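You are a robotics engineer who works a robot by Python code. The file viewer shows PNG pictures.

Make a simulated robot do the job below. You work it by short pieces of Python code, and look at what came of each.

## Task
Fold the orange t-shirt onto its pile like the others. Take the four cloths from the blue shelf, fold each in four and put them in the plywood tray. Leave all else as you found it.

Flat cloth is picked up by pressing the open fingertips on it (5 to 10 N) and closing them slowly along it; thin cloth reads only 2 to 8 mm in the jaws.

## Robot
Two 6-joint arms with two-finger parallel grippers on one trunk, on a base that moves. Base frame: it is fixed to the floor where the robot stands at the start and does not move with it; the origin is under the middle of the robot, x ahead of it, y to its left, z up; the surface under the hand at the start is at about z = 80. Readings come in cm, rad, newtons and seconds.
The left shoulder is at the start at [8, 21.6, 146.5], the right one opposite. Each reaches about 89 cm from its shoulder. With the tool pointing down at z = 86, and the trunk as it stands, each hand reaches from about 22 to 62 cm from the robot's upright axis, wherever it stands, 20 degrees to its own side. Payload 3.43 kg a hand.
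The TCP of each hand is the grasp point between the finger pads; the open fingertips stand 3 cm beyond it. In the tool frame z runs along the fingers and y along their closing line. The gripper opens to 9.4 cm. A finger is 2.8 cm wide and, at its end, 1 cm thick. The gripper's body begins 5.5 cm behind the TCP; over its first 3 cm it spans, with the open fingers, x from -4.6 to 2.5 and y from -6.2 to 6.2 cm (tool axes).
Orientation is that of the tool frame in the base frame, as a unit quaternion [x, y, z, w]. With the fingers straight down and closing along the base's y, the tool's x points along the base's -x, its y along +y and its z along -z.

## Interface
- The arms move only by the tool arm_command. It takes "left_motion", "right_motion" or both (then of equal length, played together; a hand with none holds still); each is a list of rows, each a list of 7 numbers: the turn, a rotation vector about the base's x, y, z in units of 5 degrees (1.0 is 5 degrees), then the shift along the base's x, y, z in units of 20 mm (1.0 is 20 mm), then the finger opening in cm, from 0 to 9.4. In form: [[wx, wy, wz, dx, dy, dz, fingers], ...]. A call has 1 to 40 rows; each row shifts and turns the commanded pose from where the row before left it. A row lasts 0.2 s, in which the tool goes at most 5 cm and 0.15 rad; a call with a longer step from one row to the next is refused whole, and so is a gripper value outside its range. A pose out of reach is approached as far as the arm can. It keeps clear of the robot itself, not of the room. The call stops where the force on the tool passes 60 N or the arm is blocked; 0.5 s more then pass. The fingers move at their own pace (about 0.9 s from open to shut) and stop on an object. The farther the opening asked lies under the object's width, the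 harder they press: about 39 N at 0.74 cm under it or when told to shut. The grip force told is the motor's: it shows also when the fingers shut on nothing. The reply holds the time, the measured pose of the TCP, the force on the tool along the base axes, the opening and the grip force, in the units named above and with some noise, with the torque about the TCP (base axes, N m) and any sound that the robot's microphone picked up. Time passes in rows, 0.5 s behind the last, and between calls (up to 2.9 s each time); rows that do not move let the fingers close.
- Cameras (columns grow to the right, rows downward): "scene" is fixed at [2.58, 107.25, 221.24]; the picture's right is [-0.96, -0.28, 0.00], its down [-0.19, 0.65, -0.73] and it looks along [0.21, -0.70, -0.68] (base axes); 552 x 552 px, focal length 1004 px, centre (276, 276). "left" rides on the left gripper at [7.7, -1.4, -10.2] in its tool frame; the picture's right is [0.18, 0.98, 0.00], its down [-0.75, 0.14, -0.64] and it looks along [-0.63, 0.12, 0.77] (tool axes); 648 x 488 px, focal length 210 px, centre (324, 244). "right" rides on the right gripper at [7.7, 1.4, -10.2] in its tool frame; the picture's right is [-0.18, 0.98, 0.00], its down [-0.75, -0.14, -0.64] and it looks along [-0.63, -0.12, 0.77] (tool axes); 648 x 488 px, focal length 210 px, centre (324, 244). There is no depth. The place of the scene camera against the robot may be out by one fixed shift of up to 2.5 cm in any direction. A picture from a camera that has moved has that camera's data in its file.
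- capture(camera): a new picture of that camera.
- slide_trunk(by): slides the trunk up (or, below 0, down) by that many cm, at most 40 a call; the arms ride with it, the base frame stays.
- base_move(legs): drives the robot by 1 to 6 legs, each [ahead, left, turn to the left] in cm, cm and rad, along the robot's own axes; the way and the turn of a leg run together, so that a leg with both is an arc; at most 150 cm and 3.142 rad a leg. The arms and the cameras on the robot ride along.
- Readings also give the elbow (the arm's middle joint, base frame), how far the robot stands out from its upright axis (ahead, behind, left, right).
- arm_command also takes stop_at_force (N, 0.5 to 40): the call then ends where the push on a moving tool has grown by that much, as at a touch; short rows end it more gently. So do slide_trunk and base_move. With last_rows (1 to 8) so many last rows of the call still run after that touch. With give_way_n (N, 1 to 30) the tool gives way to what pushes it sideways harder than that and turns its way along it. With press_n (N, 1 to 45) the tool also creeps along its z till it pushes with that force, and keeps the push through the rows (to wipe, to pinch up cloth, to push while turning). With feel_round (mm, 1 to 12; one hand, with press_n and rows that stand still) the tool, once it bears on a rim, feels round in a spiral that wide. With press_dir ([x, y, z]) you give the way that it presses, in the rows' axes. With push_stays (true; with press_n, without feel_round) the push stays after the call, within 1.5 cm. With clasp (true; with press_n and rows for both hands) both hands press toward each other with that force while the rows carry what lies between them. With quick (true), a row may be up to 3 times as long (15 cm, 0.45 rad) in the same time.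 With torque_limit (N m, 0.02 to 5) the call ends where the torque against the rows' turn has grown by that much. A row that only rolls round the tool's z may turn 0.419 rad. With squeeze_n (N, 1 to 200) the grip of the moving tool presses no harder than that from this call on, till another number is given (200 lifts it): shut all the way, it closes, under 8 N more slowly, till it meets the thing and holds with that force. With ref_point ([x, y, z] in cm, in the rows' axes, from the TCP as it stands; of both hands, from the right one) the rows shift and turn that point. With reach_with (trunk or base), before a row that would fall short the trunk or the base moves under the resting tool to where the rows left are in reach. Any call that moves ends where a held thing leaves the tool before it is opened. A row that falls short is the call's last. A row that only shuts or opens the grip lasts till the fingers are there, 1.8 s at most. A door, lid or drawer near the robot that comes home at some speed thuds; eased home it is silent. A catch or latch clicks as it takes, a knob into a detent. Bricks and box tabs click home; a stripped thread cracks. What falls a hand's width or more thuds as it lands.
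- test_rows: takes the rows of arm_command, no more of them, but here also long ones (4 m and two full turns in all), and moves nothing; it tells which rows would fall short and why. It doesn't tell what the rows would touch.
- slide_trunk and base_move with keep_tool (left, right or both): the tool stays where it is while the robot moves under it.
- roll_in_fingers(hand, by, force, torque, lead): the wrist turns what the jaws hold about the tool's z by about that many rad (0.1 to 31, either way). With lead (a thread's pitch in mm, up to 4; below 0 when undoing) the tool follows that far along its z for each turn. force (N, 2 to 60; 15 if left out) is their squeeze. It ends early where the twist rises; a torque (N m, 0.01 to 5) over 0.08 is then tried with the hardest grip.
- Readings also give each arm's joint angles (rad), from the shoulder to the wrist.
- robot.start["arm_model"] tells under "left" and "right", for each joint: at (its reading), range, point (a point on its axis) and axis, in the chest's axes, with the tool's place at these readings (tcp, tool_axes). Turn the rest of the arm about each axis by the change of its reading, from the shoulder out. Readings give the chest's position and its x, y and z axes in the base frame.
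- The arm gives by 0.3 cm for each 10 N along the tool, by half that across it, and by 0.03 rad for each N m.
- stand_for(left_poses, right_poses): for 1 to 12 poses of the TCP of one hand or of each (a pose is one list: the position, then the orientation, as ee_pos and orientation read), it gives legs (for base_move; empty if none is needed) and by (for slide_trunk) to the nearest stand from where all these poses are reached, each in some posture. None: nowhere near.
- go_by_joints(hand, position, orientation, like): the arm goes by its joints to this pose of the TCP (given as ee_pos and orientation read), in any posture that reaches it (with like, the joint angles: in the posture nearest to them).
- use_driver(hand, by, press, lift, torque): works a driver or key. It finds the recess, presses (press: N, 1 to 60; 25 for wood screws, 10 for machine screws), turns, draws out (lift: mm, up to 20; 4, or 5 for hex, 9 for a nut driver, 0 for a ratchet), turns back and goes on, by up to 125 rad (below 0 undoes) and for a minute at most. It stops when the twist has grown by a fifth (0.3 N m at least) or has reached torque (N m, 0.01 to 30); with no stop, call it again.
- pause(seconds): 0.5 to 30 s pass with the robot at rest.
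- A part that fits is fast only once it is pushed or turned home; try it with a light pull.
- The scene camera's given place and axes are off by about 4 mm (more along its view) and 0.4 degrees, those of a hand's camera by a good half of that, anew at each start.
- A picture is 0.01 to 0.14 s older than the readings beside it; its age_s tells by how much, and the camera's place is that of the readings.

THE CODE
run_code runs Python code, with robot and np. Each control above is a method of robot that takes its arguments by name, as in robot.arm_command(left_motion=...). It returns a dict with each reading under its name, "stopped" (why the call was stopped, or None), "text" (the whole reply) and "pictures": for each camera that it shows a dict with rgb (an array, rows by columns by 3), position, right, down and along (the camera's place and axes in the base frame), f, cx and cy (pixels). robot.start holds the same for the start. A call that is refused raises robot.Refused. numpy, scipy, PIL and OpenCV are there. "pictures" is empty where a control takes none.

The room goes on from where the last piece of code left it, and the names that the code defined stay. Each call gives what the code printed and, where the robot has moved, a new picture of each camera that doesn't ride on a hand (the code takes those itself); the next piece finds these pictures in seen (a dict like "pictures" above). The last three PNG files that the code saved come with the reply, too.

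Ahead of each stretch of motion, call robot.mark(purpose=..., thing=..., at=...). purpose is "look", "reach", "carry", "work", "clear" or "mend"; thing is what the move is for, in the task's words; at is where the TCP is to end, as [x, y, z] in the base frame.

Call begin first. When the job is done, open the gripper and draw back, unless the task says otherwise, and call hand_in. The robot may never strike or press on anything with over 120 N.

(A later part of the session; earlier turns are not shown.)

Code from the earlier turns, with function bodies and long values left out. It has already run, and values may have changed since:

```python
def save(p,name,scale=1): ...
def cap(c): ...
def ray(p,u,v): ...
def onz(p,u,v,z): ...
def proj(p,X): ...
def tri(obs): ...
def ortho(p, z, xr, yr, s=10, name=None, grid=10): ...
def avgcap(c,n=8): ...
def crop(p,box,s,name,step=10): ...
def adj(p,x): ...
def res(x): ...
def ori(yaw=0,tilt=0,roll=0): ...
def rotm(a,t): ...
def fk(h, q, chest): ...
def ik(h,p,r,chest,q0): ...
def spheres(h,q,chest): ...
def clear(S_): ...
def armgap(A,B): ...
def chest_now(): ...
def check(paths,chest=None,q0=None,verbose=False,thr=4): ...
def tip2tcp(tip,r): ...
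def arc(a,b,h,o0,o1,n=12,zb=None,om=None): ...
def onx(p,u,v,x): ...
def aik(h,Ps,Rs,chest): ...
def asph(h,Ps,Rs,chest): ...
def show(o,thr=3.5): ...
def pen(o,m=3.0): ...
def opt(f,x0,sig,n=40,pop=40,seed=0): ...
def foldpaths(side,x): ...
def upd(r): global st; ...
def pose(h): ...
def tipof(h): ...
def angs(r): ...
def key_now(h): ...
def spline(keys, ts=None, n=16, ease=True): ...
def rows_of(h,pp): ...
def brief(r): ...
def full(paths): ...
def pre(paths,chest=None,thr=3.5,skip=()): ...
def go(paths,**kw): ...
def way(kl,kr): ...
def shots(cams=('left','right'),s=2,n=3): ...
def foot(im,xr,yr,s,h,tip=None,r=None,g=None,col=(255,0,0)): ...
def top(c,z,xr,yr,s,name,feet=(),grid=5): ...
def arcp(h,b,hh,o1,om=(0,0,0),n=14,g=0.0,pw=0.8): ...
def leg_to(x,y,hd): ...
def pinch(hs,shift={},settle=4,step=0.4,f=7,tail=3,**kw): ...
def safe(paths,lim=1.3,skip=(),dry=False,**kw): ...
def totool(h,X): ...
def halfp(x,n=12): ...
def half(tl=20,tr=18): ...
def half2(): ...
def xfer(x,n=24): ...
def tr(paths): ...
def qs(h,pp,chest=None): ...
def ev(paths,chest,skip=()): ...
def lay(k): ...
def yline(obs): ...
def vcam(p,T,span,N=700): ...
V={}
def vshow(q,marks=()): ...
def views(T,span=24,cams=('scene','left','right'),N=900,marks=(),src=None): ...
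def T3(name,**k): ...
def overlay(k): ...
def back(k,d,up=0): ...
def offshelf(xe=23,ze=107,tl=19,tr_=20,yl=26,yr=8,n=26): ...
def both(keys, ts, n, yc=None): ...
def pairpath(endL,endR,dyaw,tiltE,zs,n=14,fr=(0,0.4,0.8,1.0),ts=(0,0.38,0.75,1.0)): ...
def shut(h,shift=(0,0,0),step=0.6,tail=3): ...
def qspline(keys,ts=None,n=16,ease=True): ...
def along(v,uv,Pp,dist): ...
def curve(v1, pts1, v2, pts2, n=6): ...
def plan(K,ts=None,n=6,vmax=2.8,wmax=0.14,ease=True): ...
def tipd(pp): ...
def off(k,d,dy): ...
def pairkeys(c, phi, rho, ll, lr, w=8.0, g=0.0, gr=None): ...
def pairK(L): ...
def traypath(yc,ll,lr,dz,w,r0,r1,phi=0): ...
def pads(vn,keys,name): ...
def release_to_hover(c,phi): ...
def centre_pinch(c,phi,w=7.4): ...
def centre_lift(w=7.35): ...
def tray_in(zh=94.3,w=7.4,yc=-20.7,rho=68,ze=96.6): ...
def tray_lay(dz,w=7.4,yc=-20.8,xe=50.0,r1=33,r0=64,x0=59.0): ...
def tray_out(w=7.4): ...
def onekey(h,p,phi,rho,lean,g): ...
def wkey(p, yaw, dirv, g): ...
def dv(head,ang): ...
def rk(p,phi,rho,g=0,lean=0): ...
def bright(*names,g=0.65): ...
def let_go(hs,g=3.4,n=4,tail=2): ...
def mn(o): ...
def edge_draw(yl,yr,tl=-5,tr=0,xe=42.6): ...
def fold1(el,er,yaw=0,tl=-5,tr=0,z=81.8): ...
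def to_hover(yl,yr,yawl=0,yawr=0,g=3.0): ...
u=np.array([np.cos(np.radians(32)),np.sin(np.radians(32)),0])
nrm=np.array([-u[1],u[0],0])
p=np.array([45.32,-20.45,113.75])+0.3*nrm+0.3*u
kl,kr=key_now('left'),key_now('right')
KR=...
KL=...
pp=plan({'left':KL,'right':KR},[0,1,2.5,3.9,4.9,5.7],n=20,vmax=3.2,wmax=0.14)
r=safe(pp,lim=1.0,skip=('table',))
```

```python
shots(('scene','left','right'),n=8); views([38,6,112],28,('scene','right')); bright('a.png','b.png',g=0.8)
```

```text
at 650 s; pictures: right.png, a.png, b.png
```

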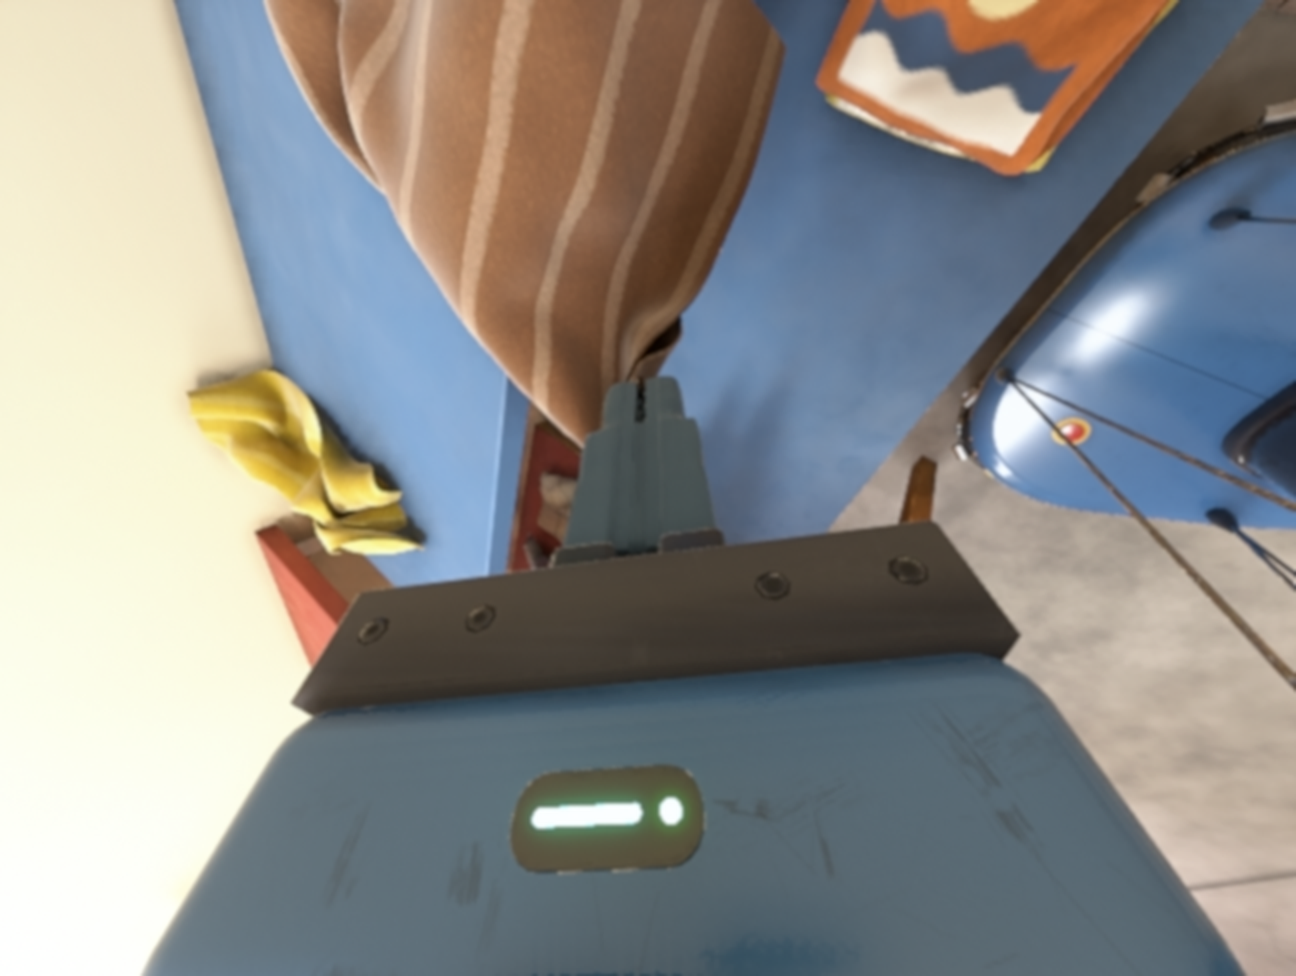

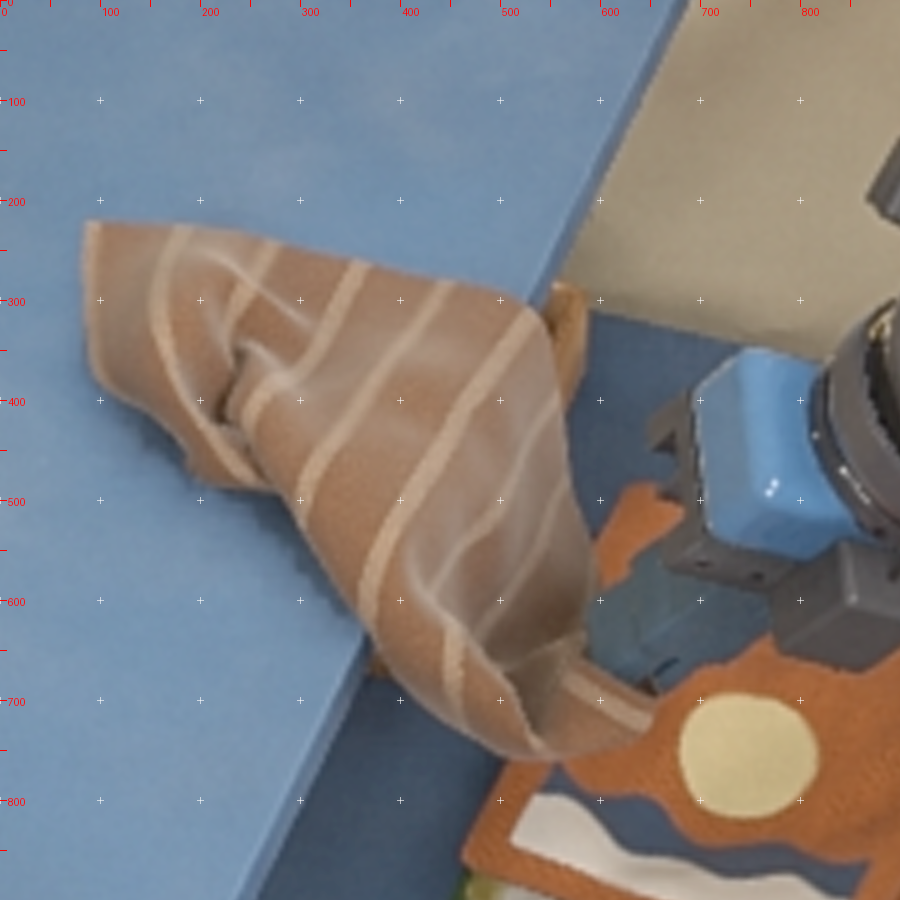

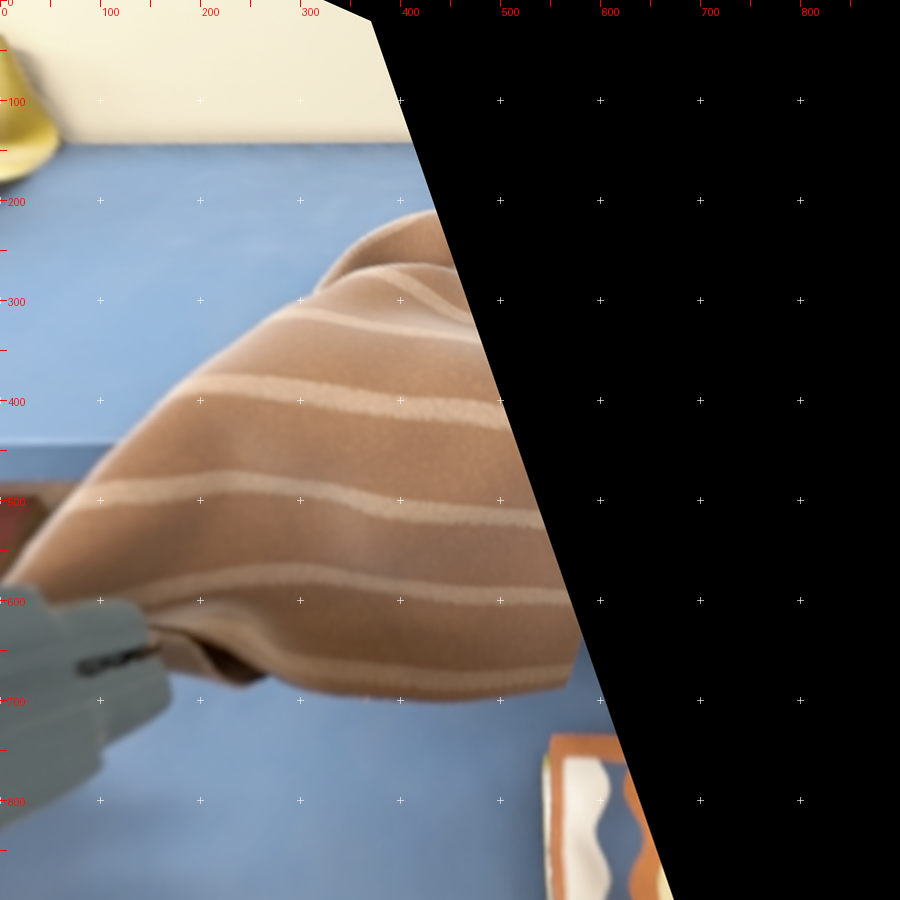

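```python
kl,kr=key_now('left'),key_now('right')
KR=[kr,wkey((26.5,18,112),105,dv(22,37),0),wkey((25,22,110),100,dv(38,39),0),wkey((27.5,20.5,112),105,dv(28,38),0),wkey((30,16,113.8),115,dv(8,35),0)]
KL=[kl,[26,32,99,-72,66,0,3],[26,33.5,99,-73,66,0,3],[26,33,99,-73,66,0,3],[26,31.5,99,-72,66,0,3]]
pp=plan({'left':KL,'right':KR},[0,1,2,3,4],n=16,vmax=1.9,wmax=0.14)
r=safe(pp,lim=1.0,skip=('table',))
if r:
    shots(('scene','left','right'),n=6); views([30,16,99],40); bright('a.png','b.png','c.png',g=0.8)
```

```text
{'l:joint': (1.0, 8, 'j6'), 'r:in:joint': (1.5, 7, 'j1')}
   left rows 16 max step 0.69 0.008
   right rows 16 max step 1.65 0.091
t 653.7 stopped: None chest [-14.98   7.57 150.06  -0.  ]
  left tip [25.98 31.45 99.03] ang [-72.2  65.8   0.2] F [-1.9, 1.7, 1.5] gap 3.06 grip 0.0
  right tip [ 29.97  15.97 113.81] ang [112.1  -9.9 -33.6] F [0.6, -1.3, -1.7] gap 0.18 grip 39.3
  >> left joints allow a turn about the tool's z of: [1.222, -4.712]
  >> right joints allow a turn about the tool's z of: [4.189, -1.571]
at 655 s; pictures: scene, a.png, b.png, c.png
```

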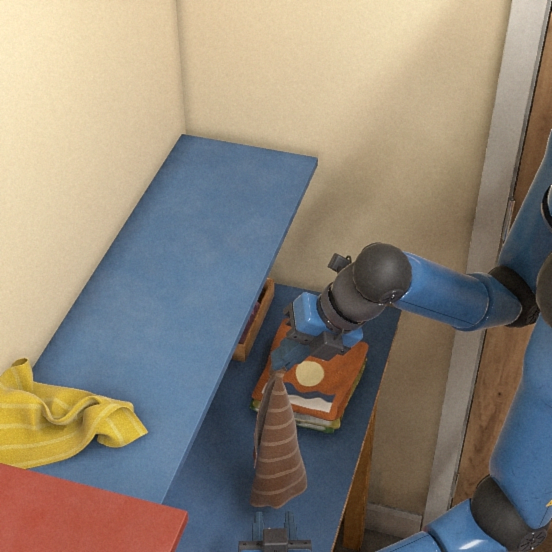

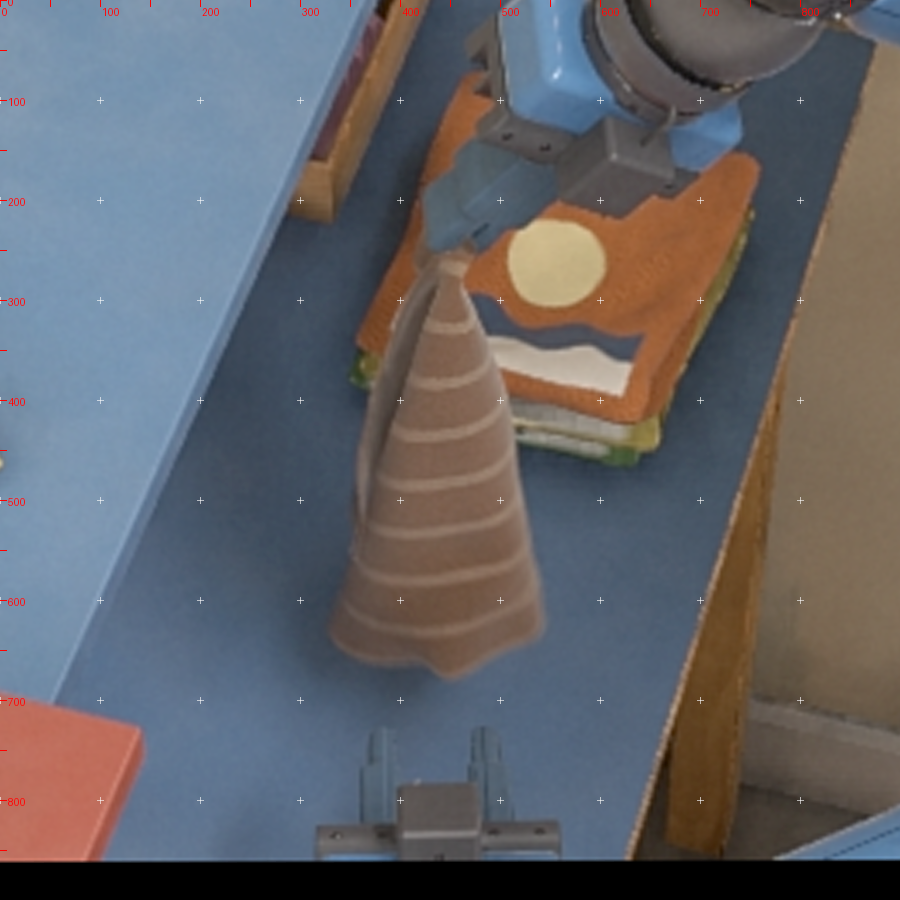

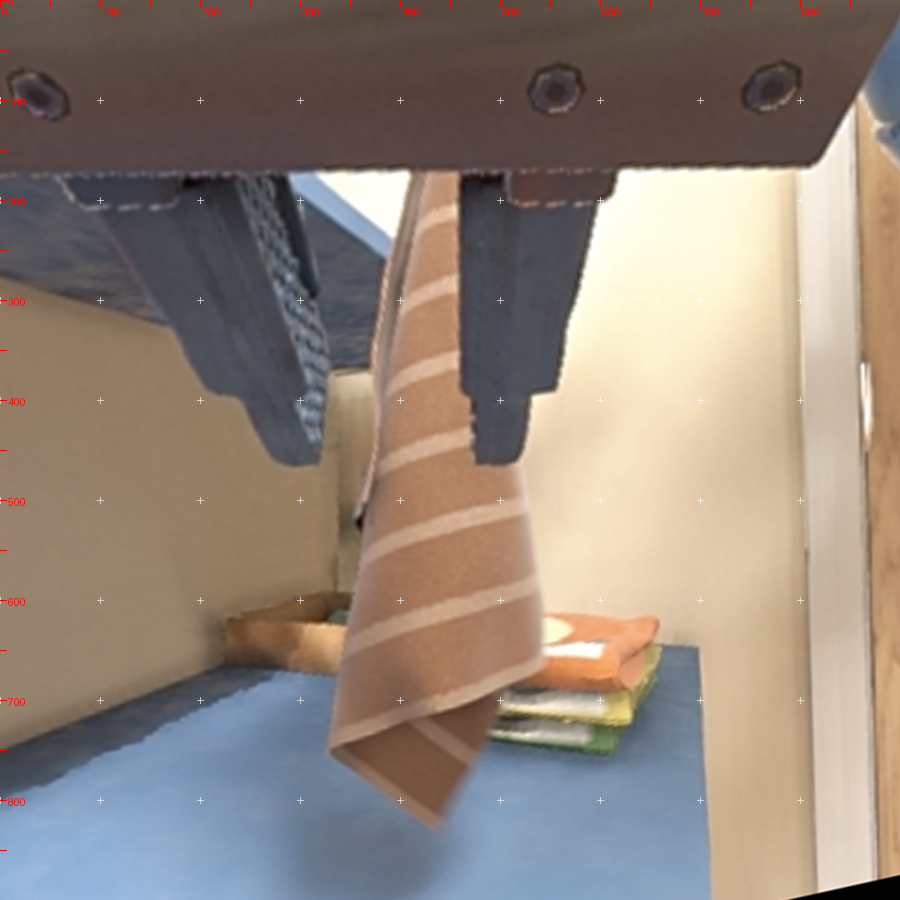

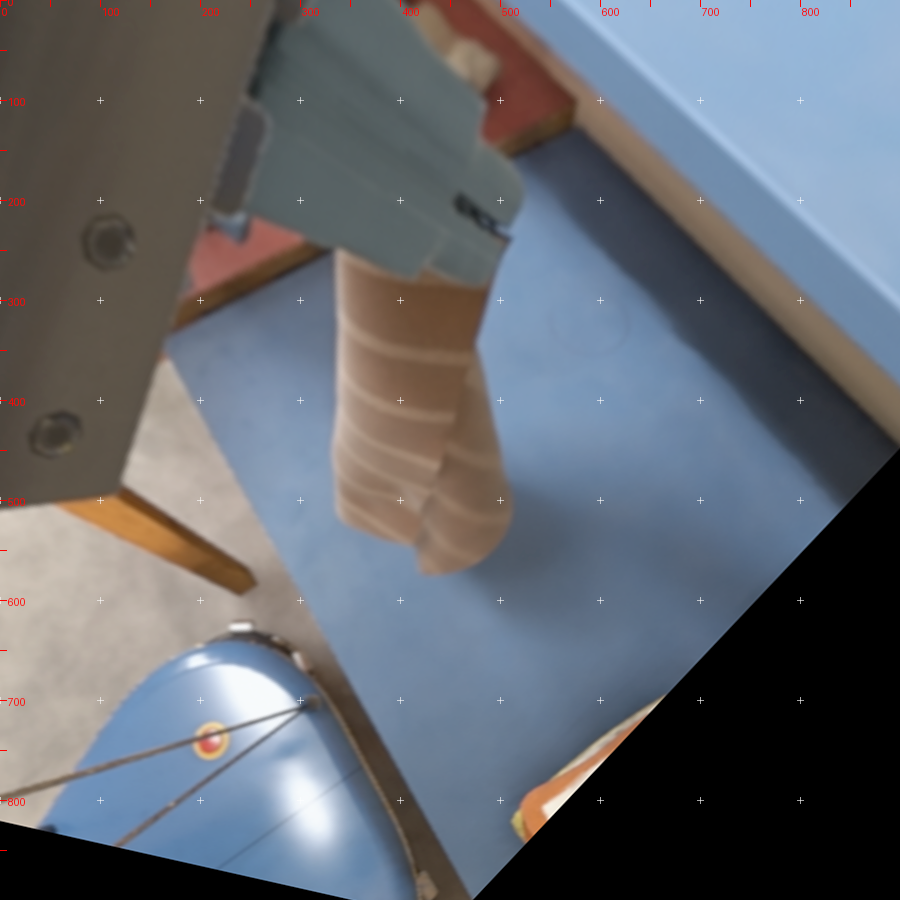

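```python
shots(('scene','left','right'),n=10); views([30,16,101],30); bright('a.png','b.png','c.png',g=0.8)
```

```text
at 656 s; pictures: a.png, b.png, c.png
```

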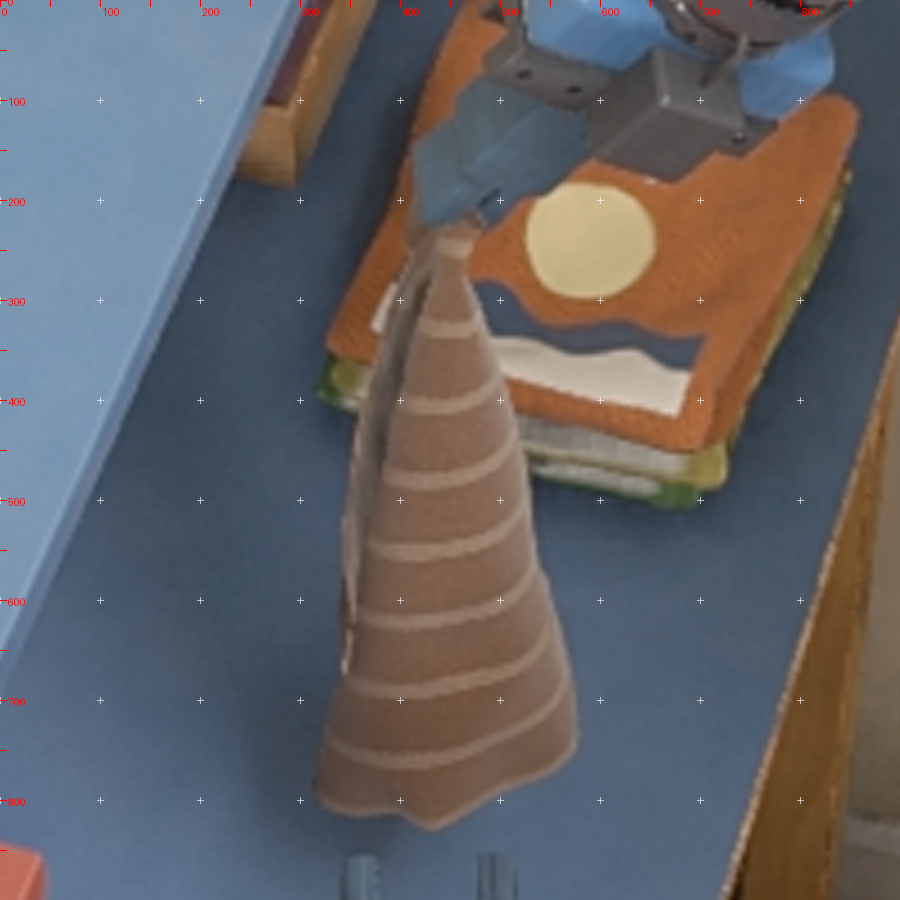

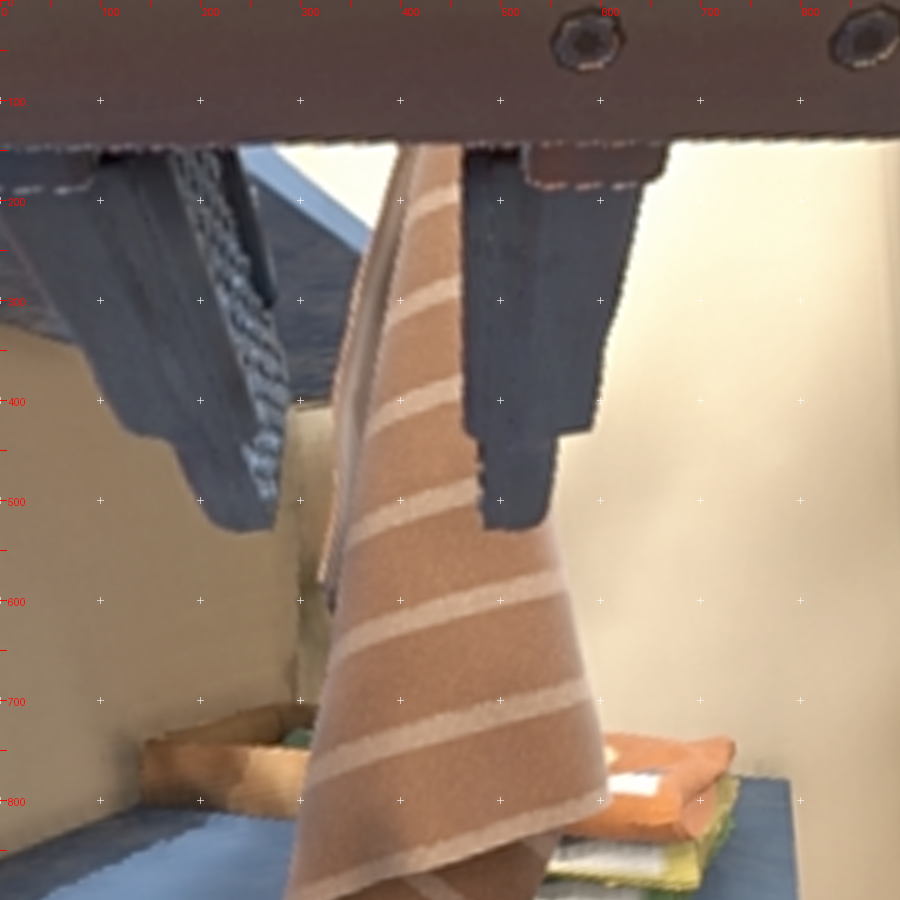

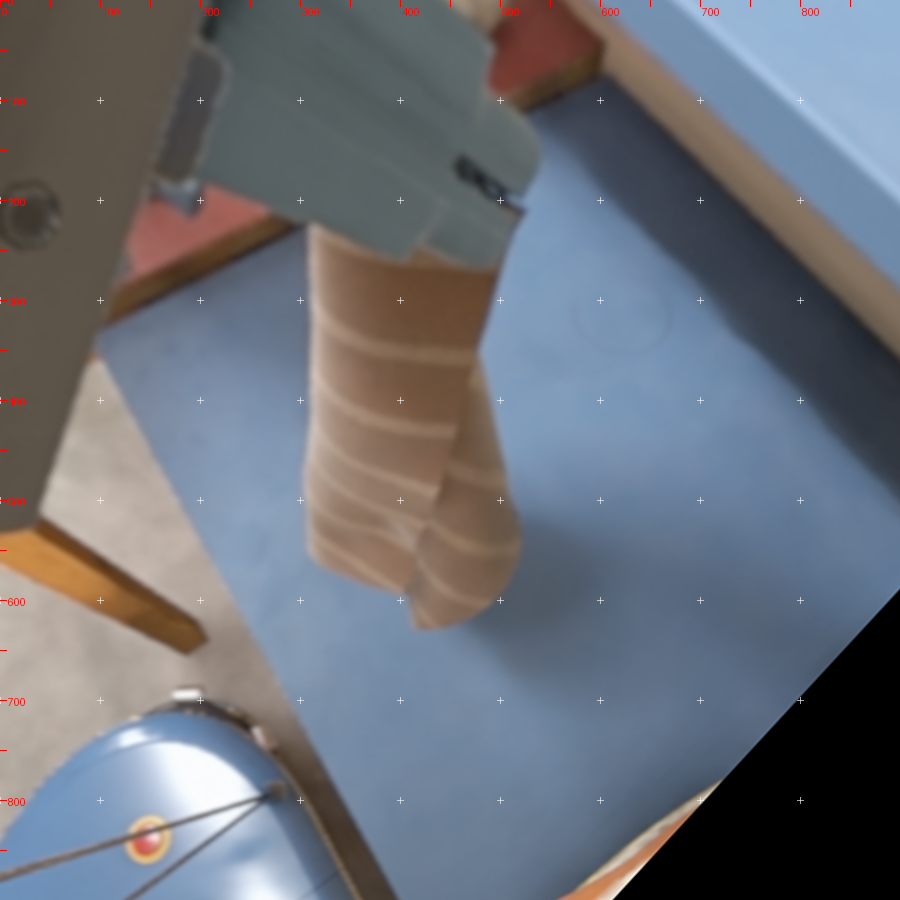

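```python
T3('S',s=(345,672),l=(322,580)); T3('S',s=(345,672),l=(332,612))
kl,kr=key_now('left'),key_now('right')
KR=[kr,wkey((30,15.5,113.8),148,dv(14,35),0),wkey((30,15,113.8),178,dv(20,36),0)]
KL=[kl,[25.5,30,98.7,-69,67,0,3],[25,28.5,98.5,-66,68,0,3]]
pp=plan({'left':KL,'right':KR},None,n=10,vmax=1.9,wmax=0.13)
print(qs('right',pp['right'],chest_now())[0][-1].round(2))
robot.mark(purpose='reach',thing='brown cloth',at=[23.9,31,99.6])
r=safe(pp,lim=1.0,skip=('table',))
if r:
    robot.pause(seconds=0.6) if False else None
    shots(('scene','left','right'),n=6); views([30,16,100],32); bright('a.png','b.png','c.png',g=0.8)
```

```text
S [31.49 22.74 96.82] [[5.2, -1.1], [-6.6, 0.7]]
S [31.61 22.08 95.94] [[8.0, -1.6], [-10.0, 1.1]]
[-0.79  0.12 -0.    2.18 -0.26 -1.71 -2.43]
{'l:joint': (1.9, 0, 'j6'), 'r:in:joint': (2.5, 0, 'j1')}
   left rows 11 max step 0.4 0.013
   right rows 11 max step 0.16 0.124
t 659.1 stopped: None chest [-14.99   7.56 150.06  -0.  ]
  left tip [24.99 28.57 98.46] ang [-65.8  68.4  -0.5] F [-1.1, 2.3, 1.3] gap 3.06 grip 0.1
  right tip [ 30.03  15.03 113.81] ang [173.4 -33.  -15.1] F [2.2, -1.8, -2.2] gap 0.18 grip 38.8
  >> left joints allow a turn about the tool's z of: [1.222, -4.712]
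  >> right joints allow a turn about the tool's z of: [5.411, -0.524]
at 660 s; pictures: scene, a.png, b.png, c.png
```

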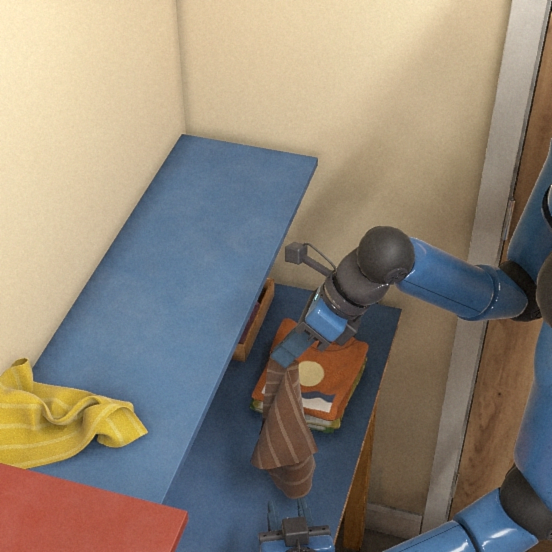

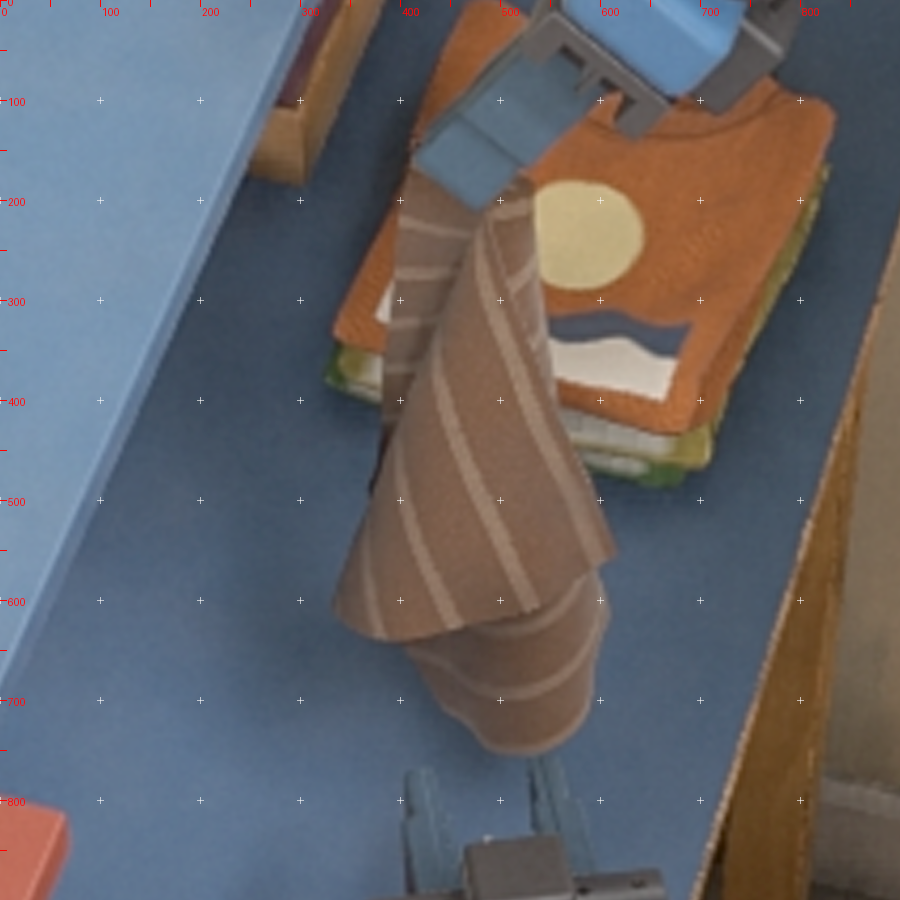

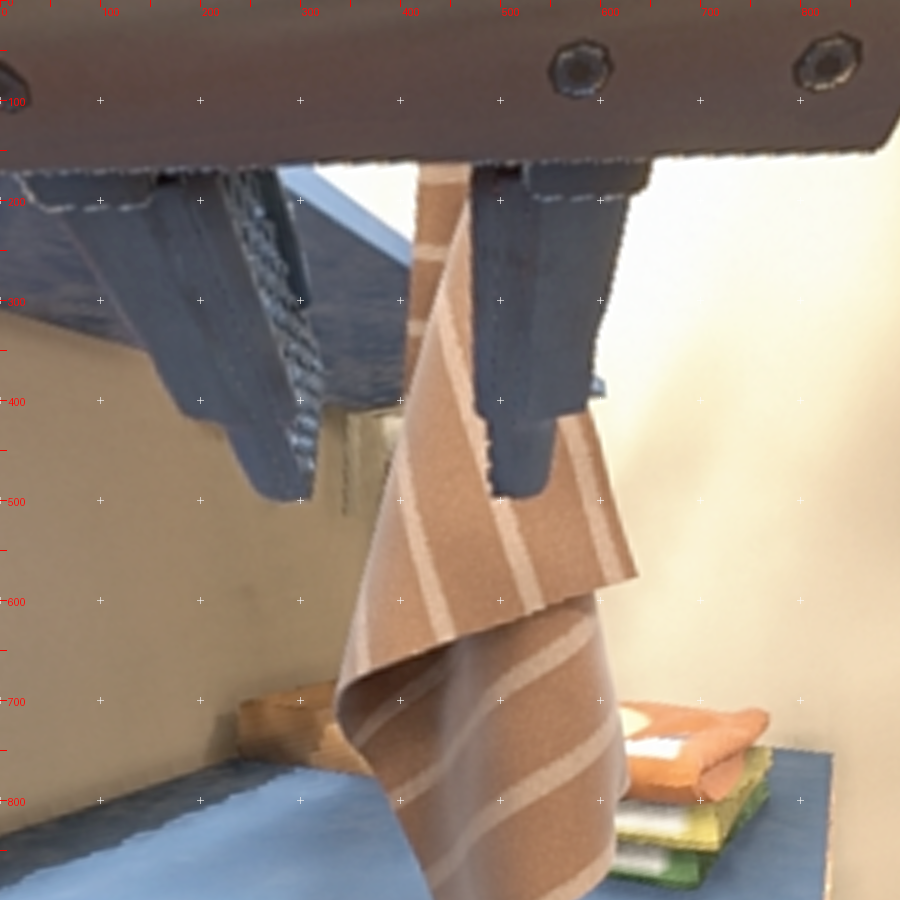

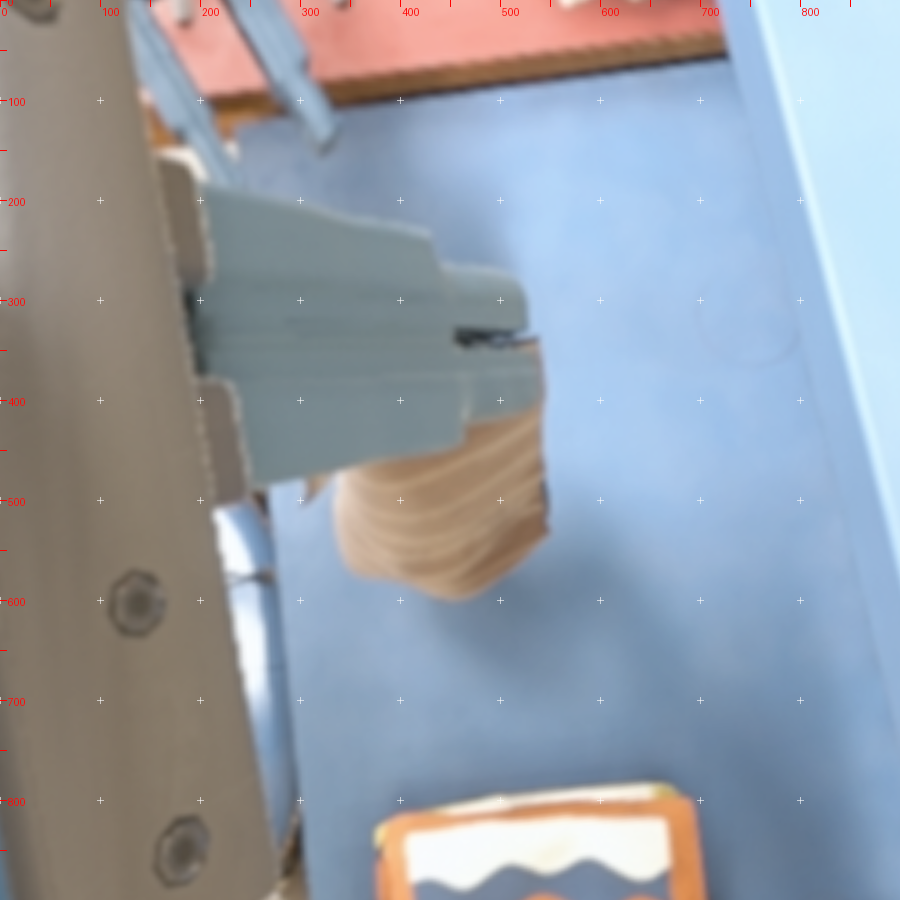

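```python
shots(('scene','left','right'),n=10); views([28,16,98],22); bright('a.png','b.png','c.png',g=0.8)
```

```text
at 660 s; pictures: a.png, b.png, c.png
```

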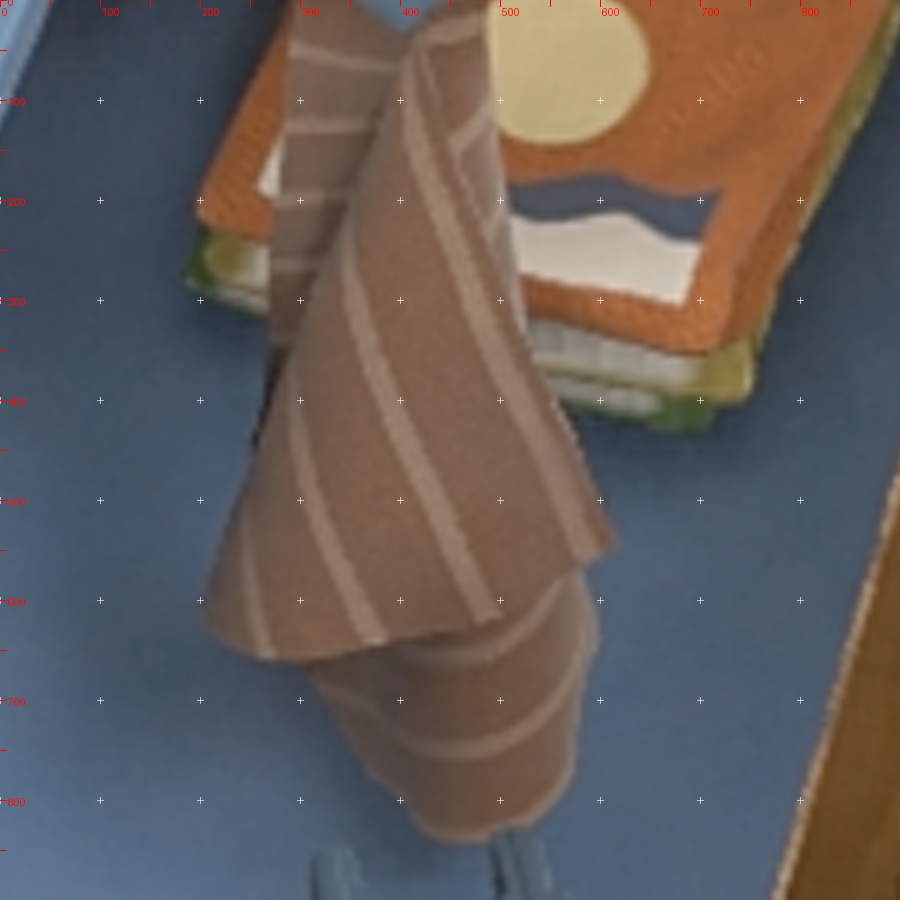

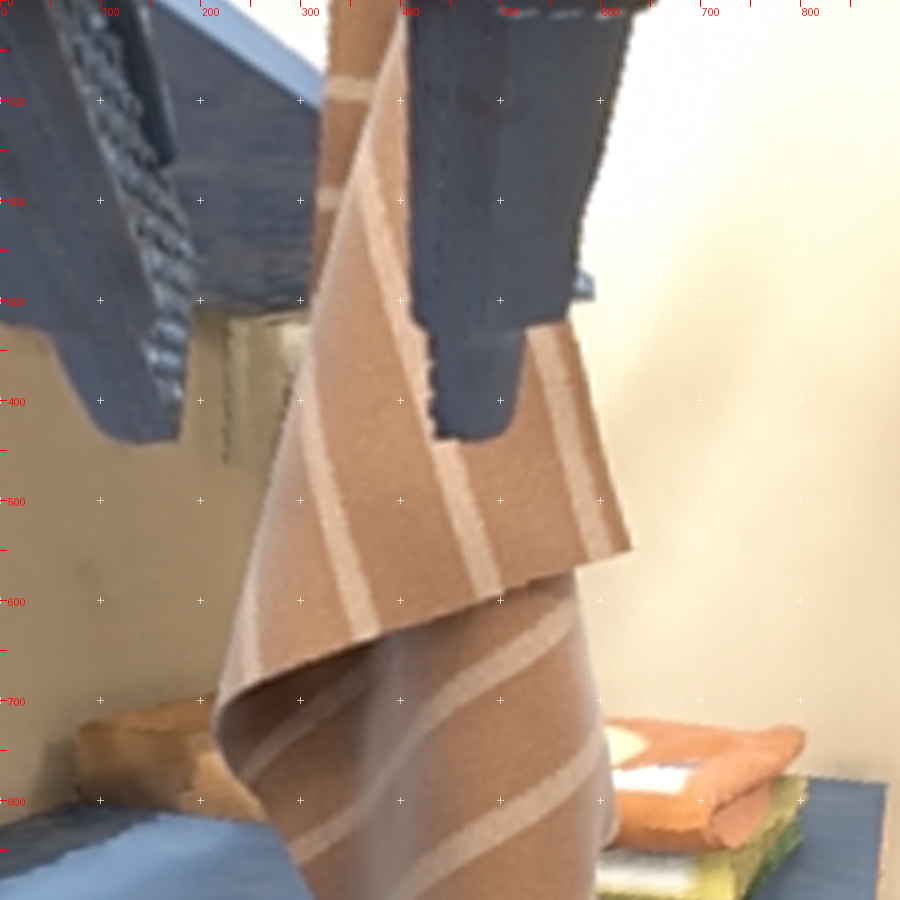

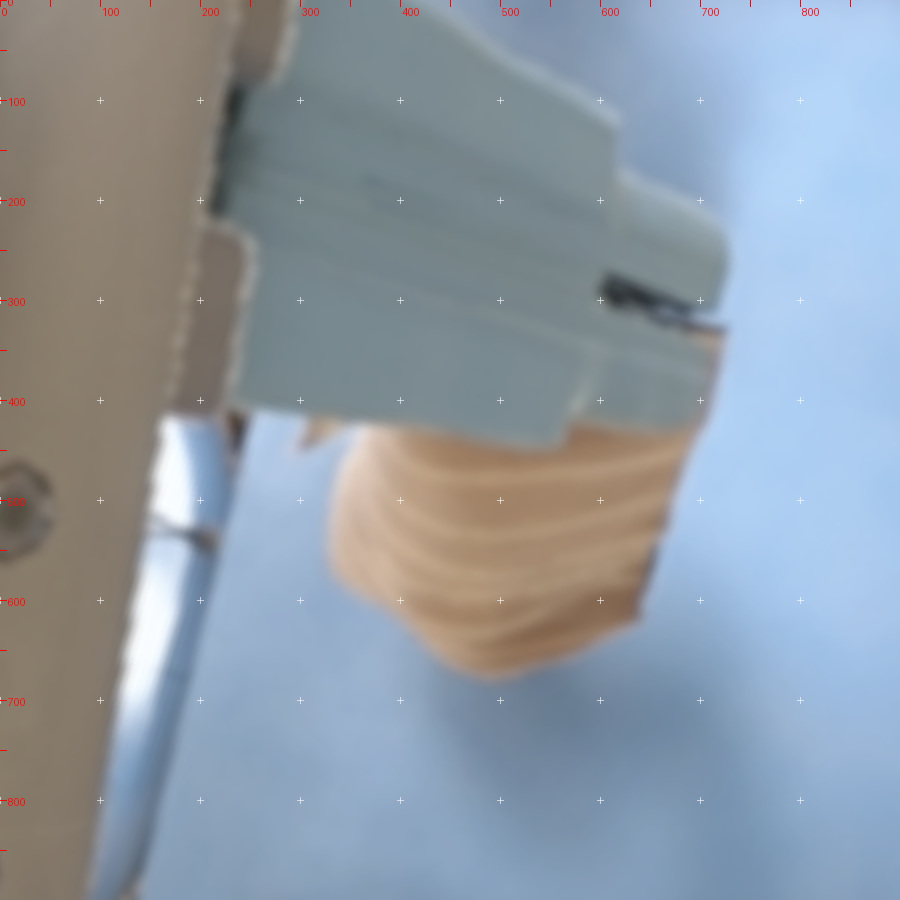

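```python
S=T3('S',s=(618,547),l=(632,548),r=(298,450))
T3('st1',s=(588,560),l=(600,560)); T3('st2',s=(488,620),l=(490,595)); T3('st3',s=(377,643),l=(367,637)); T3('st4',s=(267,657),l=(253,680))
print('held hem'); curve(V['l'],[(632,548),(600,430),(568,320)],V['s'],[(618,547),(575,440),(530,345),(490,250),(450,150)],n=4)
print('cone silhouette at the corner height',[onz(V['l'],575,v,z).round(1) for v,z in [(570,95.0)]])
cam=V['r']['position']; print(cam,[onz(V['r'],*uv,95).round(1) for uv in [(298,450),(340,425),(365,425),(345,470),(330,520),(335,575)]])
```

```text
S [23.76 15.76 95.5 ] [[0.6, -6.7], [-7.8, 6.3], [-6.7, -5.0]]
st1 [24.26 16.43 95.38] [[4.0, -0.0], [-4.4, 0.1]]
st2 [26.28 18.29 94.64] [[5.3, -0.6], [-6.0, 0.4]]
st3 [28.93 18.98 93.68] [[5.5, -1.4], [-6.3, 0.9]]
st4 [31.66 19.32 92.63] [[6.5, -2.5], [-7.6, 1.6]]
held hem
   [632. 548.] [618. 547.] [23.6  16.05 95.65] 8.1
   [611. 472.] [608. 522.] [23.83 16.66 97.37] 0.9
   [590. 396.] [592. 481.] [24.24 16.86 99.08] 0.6
   [568. 320.] [573. 436.] [ 24.71  16.96 100.83] 1.0
cone silhouette at the corner height [array([25.7, 12.9, 95. ])]
[ 29.19  10.24 128.28] [array([23.9, 15.7, 95. ]), array([24.8, 16.6, 95. ]), array([25.5, 16.8, 95. ]), array([25.2, 15.5, 95. ]), array([25.1, 14.1, 95. ]), array([25.6, 12.7, 95. ])]
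at 660 s; pictures: none, as the robot has not moved
```

```python
kl=key_now('left')
for p in [(25.3,17.8,97.3),(27.5,19,97.3),(28.5,23,97.3)]:
  for yaw in (-40,-20,0,20,40):
    out=[]
    for tilt in (60,74):
        G=[*p,yaw,tilt,0,2.4]
        pp=plan({'left':[kl,back(G,6),G]},None,n=12,vmax=4,wmax=0.14)
        t=robot.test_rows(left_motion=rows_of('left',pp['left']).tolist())['text']
        q=qs('left',pp['left'],chest_now())[0]
        o=ev(full(pp),chest_now(),('table',)); o={k:v for k,v in o.items() if not k.startswith('r:')}
        out.append((tilt,'OK' if 'every' in t else t[25:95],q[-1][[0,1,3,5]].round(2).tolist(),mn(o)))
    print(p,yaw,out)
```

```text
(25.3, 17.8, 97.3) -40 [(60, "t: row 2, 3, 4, 5, 6, 7 (row 2: the arm would meet the robot's body; s", [0.11, -0.5, 1.95, -0.85], 'l:trunk -3.5 upper'), (74, "t: row 2, 3, 4, 5, 6, 7 (row 2: the arm would meet the robot's body; s", [0.21, -0.5, 1.78, -0.87], 'l:trunk -5.2 upper')]
(25.3, 17.8, 97.3) -20 [(60, "t: row 2, 3, 4, 5, 6, 7, 8 (row 2: the arm would meet the robot's body", [-0.32, -0.58, 1.99, -0.36], 'l:trunk -4.4 upper'), (74, "t: row 2, 3, 4, 5, 6, 7, 8 (row 2: the arm would meet the robot's body", [-0.31, -0.59, 1.82, -0.07], 'l:dq -109.6 ')]
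(25.3, 17.8, 97.3) 0 [(60, 't: row 3, 4, 5, 6, 7, 8, 9, 10, 11 (row 3: the arm would meet the robo', [-0.76, -0.51, 1.96, -0.81], 'l:dq -18.7 '), (74, 't: row 2, 3, 4, 5, 6, 7, 8, 9, 10, 11 (row 2: the arm would meet the r', [-0.86, -0.51, 1.78, -0.82], 'l:dq -63.3 ')]
(25.3, 17.8, 97.3) 20 [(60, 't: row 3, 4, 5, 6, 7, 8, 9, 10, 11, 12, 13, 14, 15 (row 3: the arm wou', [-0.95, -0.35, 1.86, -1.3], 'l:dq -20.0 '), (74, 't: row 3, 4, 5, 6, 7, 8, 9, 10, 11, 12, 13, 14, 15 (row 3: the arm wou', [-1.04, -0.33, 1.67, -1.34], 'l:dq -65.2 ')]
(25.3, 17.8, 97.3) 40 [(60, 't: row 3, 4, 5, 6, 7, 8, 9, 10, 11, 12, 13, 14, 15, 16, 17, 18 (row 3:', [-0.97, -0.16, 1.7, -1.64], 'l:dq -15.6 '), (74, 't: row 3, 4, 5, 6, 7, 8, 9, 10, 11, 12, 13, 14, 15, 16, 17, 18 (row 3:', [-1.04, -0.12, 1.49, -1.68], 'l:dq -52.1 ')]
(27.5, 19, 97.3) -40 [(60, "t: row 3, 4, 5, 6, 7 (row 3: the arm would meet the robot's body; shor", [0.16, -0.44, 1.92, -0.91], 'l:trunk -2.6 upper'), (74, "t: row 3, 4, 5, 6, 7 (row 3: the arm would meet the robot's body; shor", [0.25, -0.44, 1.74, -0.91], 'l:trunk -3.8 upper')]
(27.5, 19, 97.3) -20 [(60, "t: row 2, 3, 4, 5, 6, 7, 8 (row 2: the arm would meet the robot's body", [-0.2, -0.53, 1.97, -0.41], 'l:trunk -3.3 upper'), (74, "t: row 2, 3, 4, 5, 6, 7, 8 (row 2: the arm would meet the robot's body", [-0.18, -0.54, 1.8, -0.17], 'l:trunk -4.9 upper')]
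(27.5, 19, 97.3) 0 [(60, 't: row 3, 4, 5, 6, 7, 8, 9, 10, 11 (row 3: the arm would meet the robo', [-0.62, -0.49, 1.95, -0.71], 'l:dq -9.8 '), (74, 't: row 3, 4, 5, 6, 7, 8, 9, 10, 11 (row 3: the arm would meet the robo', [-0.7, -0.49, 1.77, -0.68], 'l:dq -79.6 ')]
(27.5, 19, 97.3) 20 [(60, 't: row 3, 4, 5, 6, 7, 8, 9, 10, 11, 12, 13, 14 (row 3: the arm would m', [-0.84, -0.34, 1.85, -1.21], 'l:dq -19.2 '), (74, 't: row 3, 4, 5, 6, 7, 8, 9, 10, 11, 12, 13, 14 (row 3: the arm would m', [-0.93, -0.32, 1.66, -1.23], 'l:dq -55.6 ')]
(27.5, 19, 97.3) 40 [(60, 't: row 3, 4, 5, 6, 7, 8, 9, 10, 11, 12, 13, 14, 15, 16, 17, 18 (row 3:', [-0.89, -0.15, 1.69, -1.57], 'l:dq -14.7 '), (74, 't: row 3, 4, 5, 6, 7, 8, 9, 10, 11, 12, 13, 14, 15, 16, 17, 18 (row 3:', [-0.96, -0.11, 1.48, -1.6], 'l:dq -42.6 ')]
(28.5, 23, 97.3) -40 [(60, "t: row 3, 4, 5, 6 (row 3: the arm would meet the robot's body; short b", [0.34, -0.39, 1.88, -1.07], 'l:trunk -2.0 upper'), (74, "t: row 3, 4, 5, 6 (row 3: the arm would meet the robot's body; short b", [0.43, -0.38, 1.7, -1.09], 'l:trunk -1.4 upper')]
(28.5, 23, 97.3) -20 [(60, "t: row 3, 4, 5, 6, 7, 8 (row 3: the arm would meet the robot's body; s", [0.05, -0.52, 1.96, -0.55], 'l:trunk -4.3 upper'), (74, "t: row 3, 4, 5, 6, 7, 8 (row 3: the arm would meet the robot's body; s", [0.11, -0.52, 1.79, -0.44], 'l:trunk -5.5 upper')]
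(28.5, 23, 97.3) 0 [(60, 't: row 3, 4, 5, 6, 7, 8, 9, 10, 11 (row 3: the arm would meet the robo', [-0.38, -0.52, 1.96, -0.54], 'l:dq -8.7 '), (74, 't: row 3, 4, 5, 6, 7, 8, 9, 10, 11 (row 3: the arm would meet the robo', [-0.44, -0.52, 1.79, -0.42], 'l:dq -68.7 ')]
(28.5, 23, 97.3) 20 [(60, 't: row 3, 4, 5, 6, 7, 8, 9, 10, 11, 12, 13, 14 (row 3: the arm would m', [-0.67, -0.39, 1.89, -1.06], 'l:dq -12.6 '), (74, 't: row 3, 4, 5, 6, 7, 8, 9, 10, 11, 12, 13, 14 (row 3: the arm would m', [-0.77, -0.38, 1.71, -1.08], 'l:dq -57.2 ')]
(28.5, 23, 97.3) 40 [(60, 't: row 4, 5, 6, 7, 8, 9, 10, 11, 12, 13, 14, 15, 16, 17 (row 4: the ar', [-0.77, -0.21, 1.75, -1.46], 'l:dq -17.8 '), (74, 't: row 3, 4, 5, 6, 7, 8, 9, 10, 11, 12, 13, 14, 15, 16, 17, 18 (row 3:', [-0.85, -0.18, 1.55, -1.49], 'l:dq -49.8 ')]
at 660 s; pictures: scene
```

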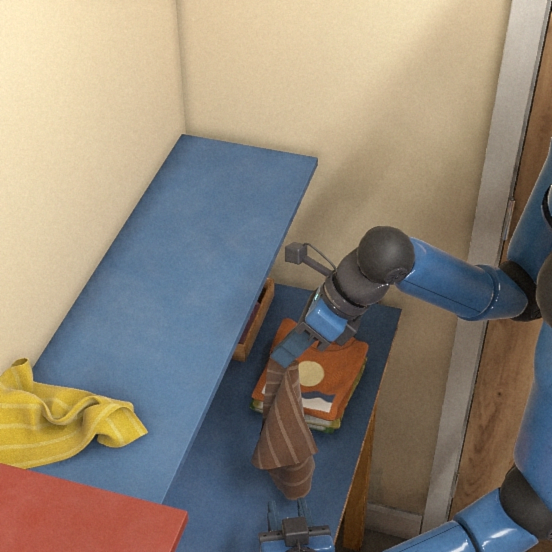

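```python
kr=key_now('right')
KR=[kr,wkey((30.5,14.8,113.8),148,dv(14,35),0),wkey((31,14.5,113.8),117,dv(8,35),0)]
pp=plan({'right':KR},None,n=10,vmax=1.9,wmax=0.12)
r=safe(pp,lim=1.0,skip=('table',))
if r:
    shots(('scene','left','right'),n=6); views([31,18,99],26); bright('a.png','b.png','c.png',g=0.8)
```

```text
{}
   right rows 11 max step 0.12 0.12
t 663.0 stopped: None chest [-14.98   7.58 150.06  -0.  ]
  left tip [25.01 28.59 98.46] ang [-65.8  68.4  -0.5] F [-1.0, 2.3, 1.3] gap 3.06 grip 0.1
  right tip [ 30.98  14.49 113.73] ang [113.7 -10.9 -33.7] F [1.4, -2.4, -0.6] gap 0.18 grip 38.7
  >> right joints allow a turn about the tool's z of: [4.363, -1.571]
at 664 s; pictures: scene, a.png, b.png, c.png
```

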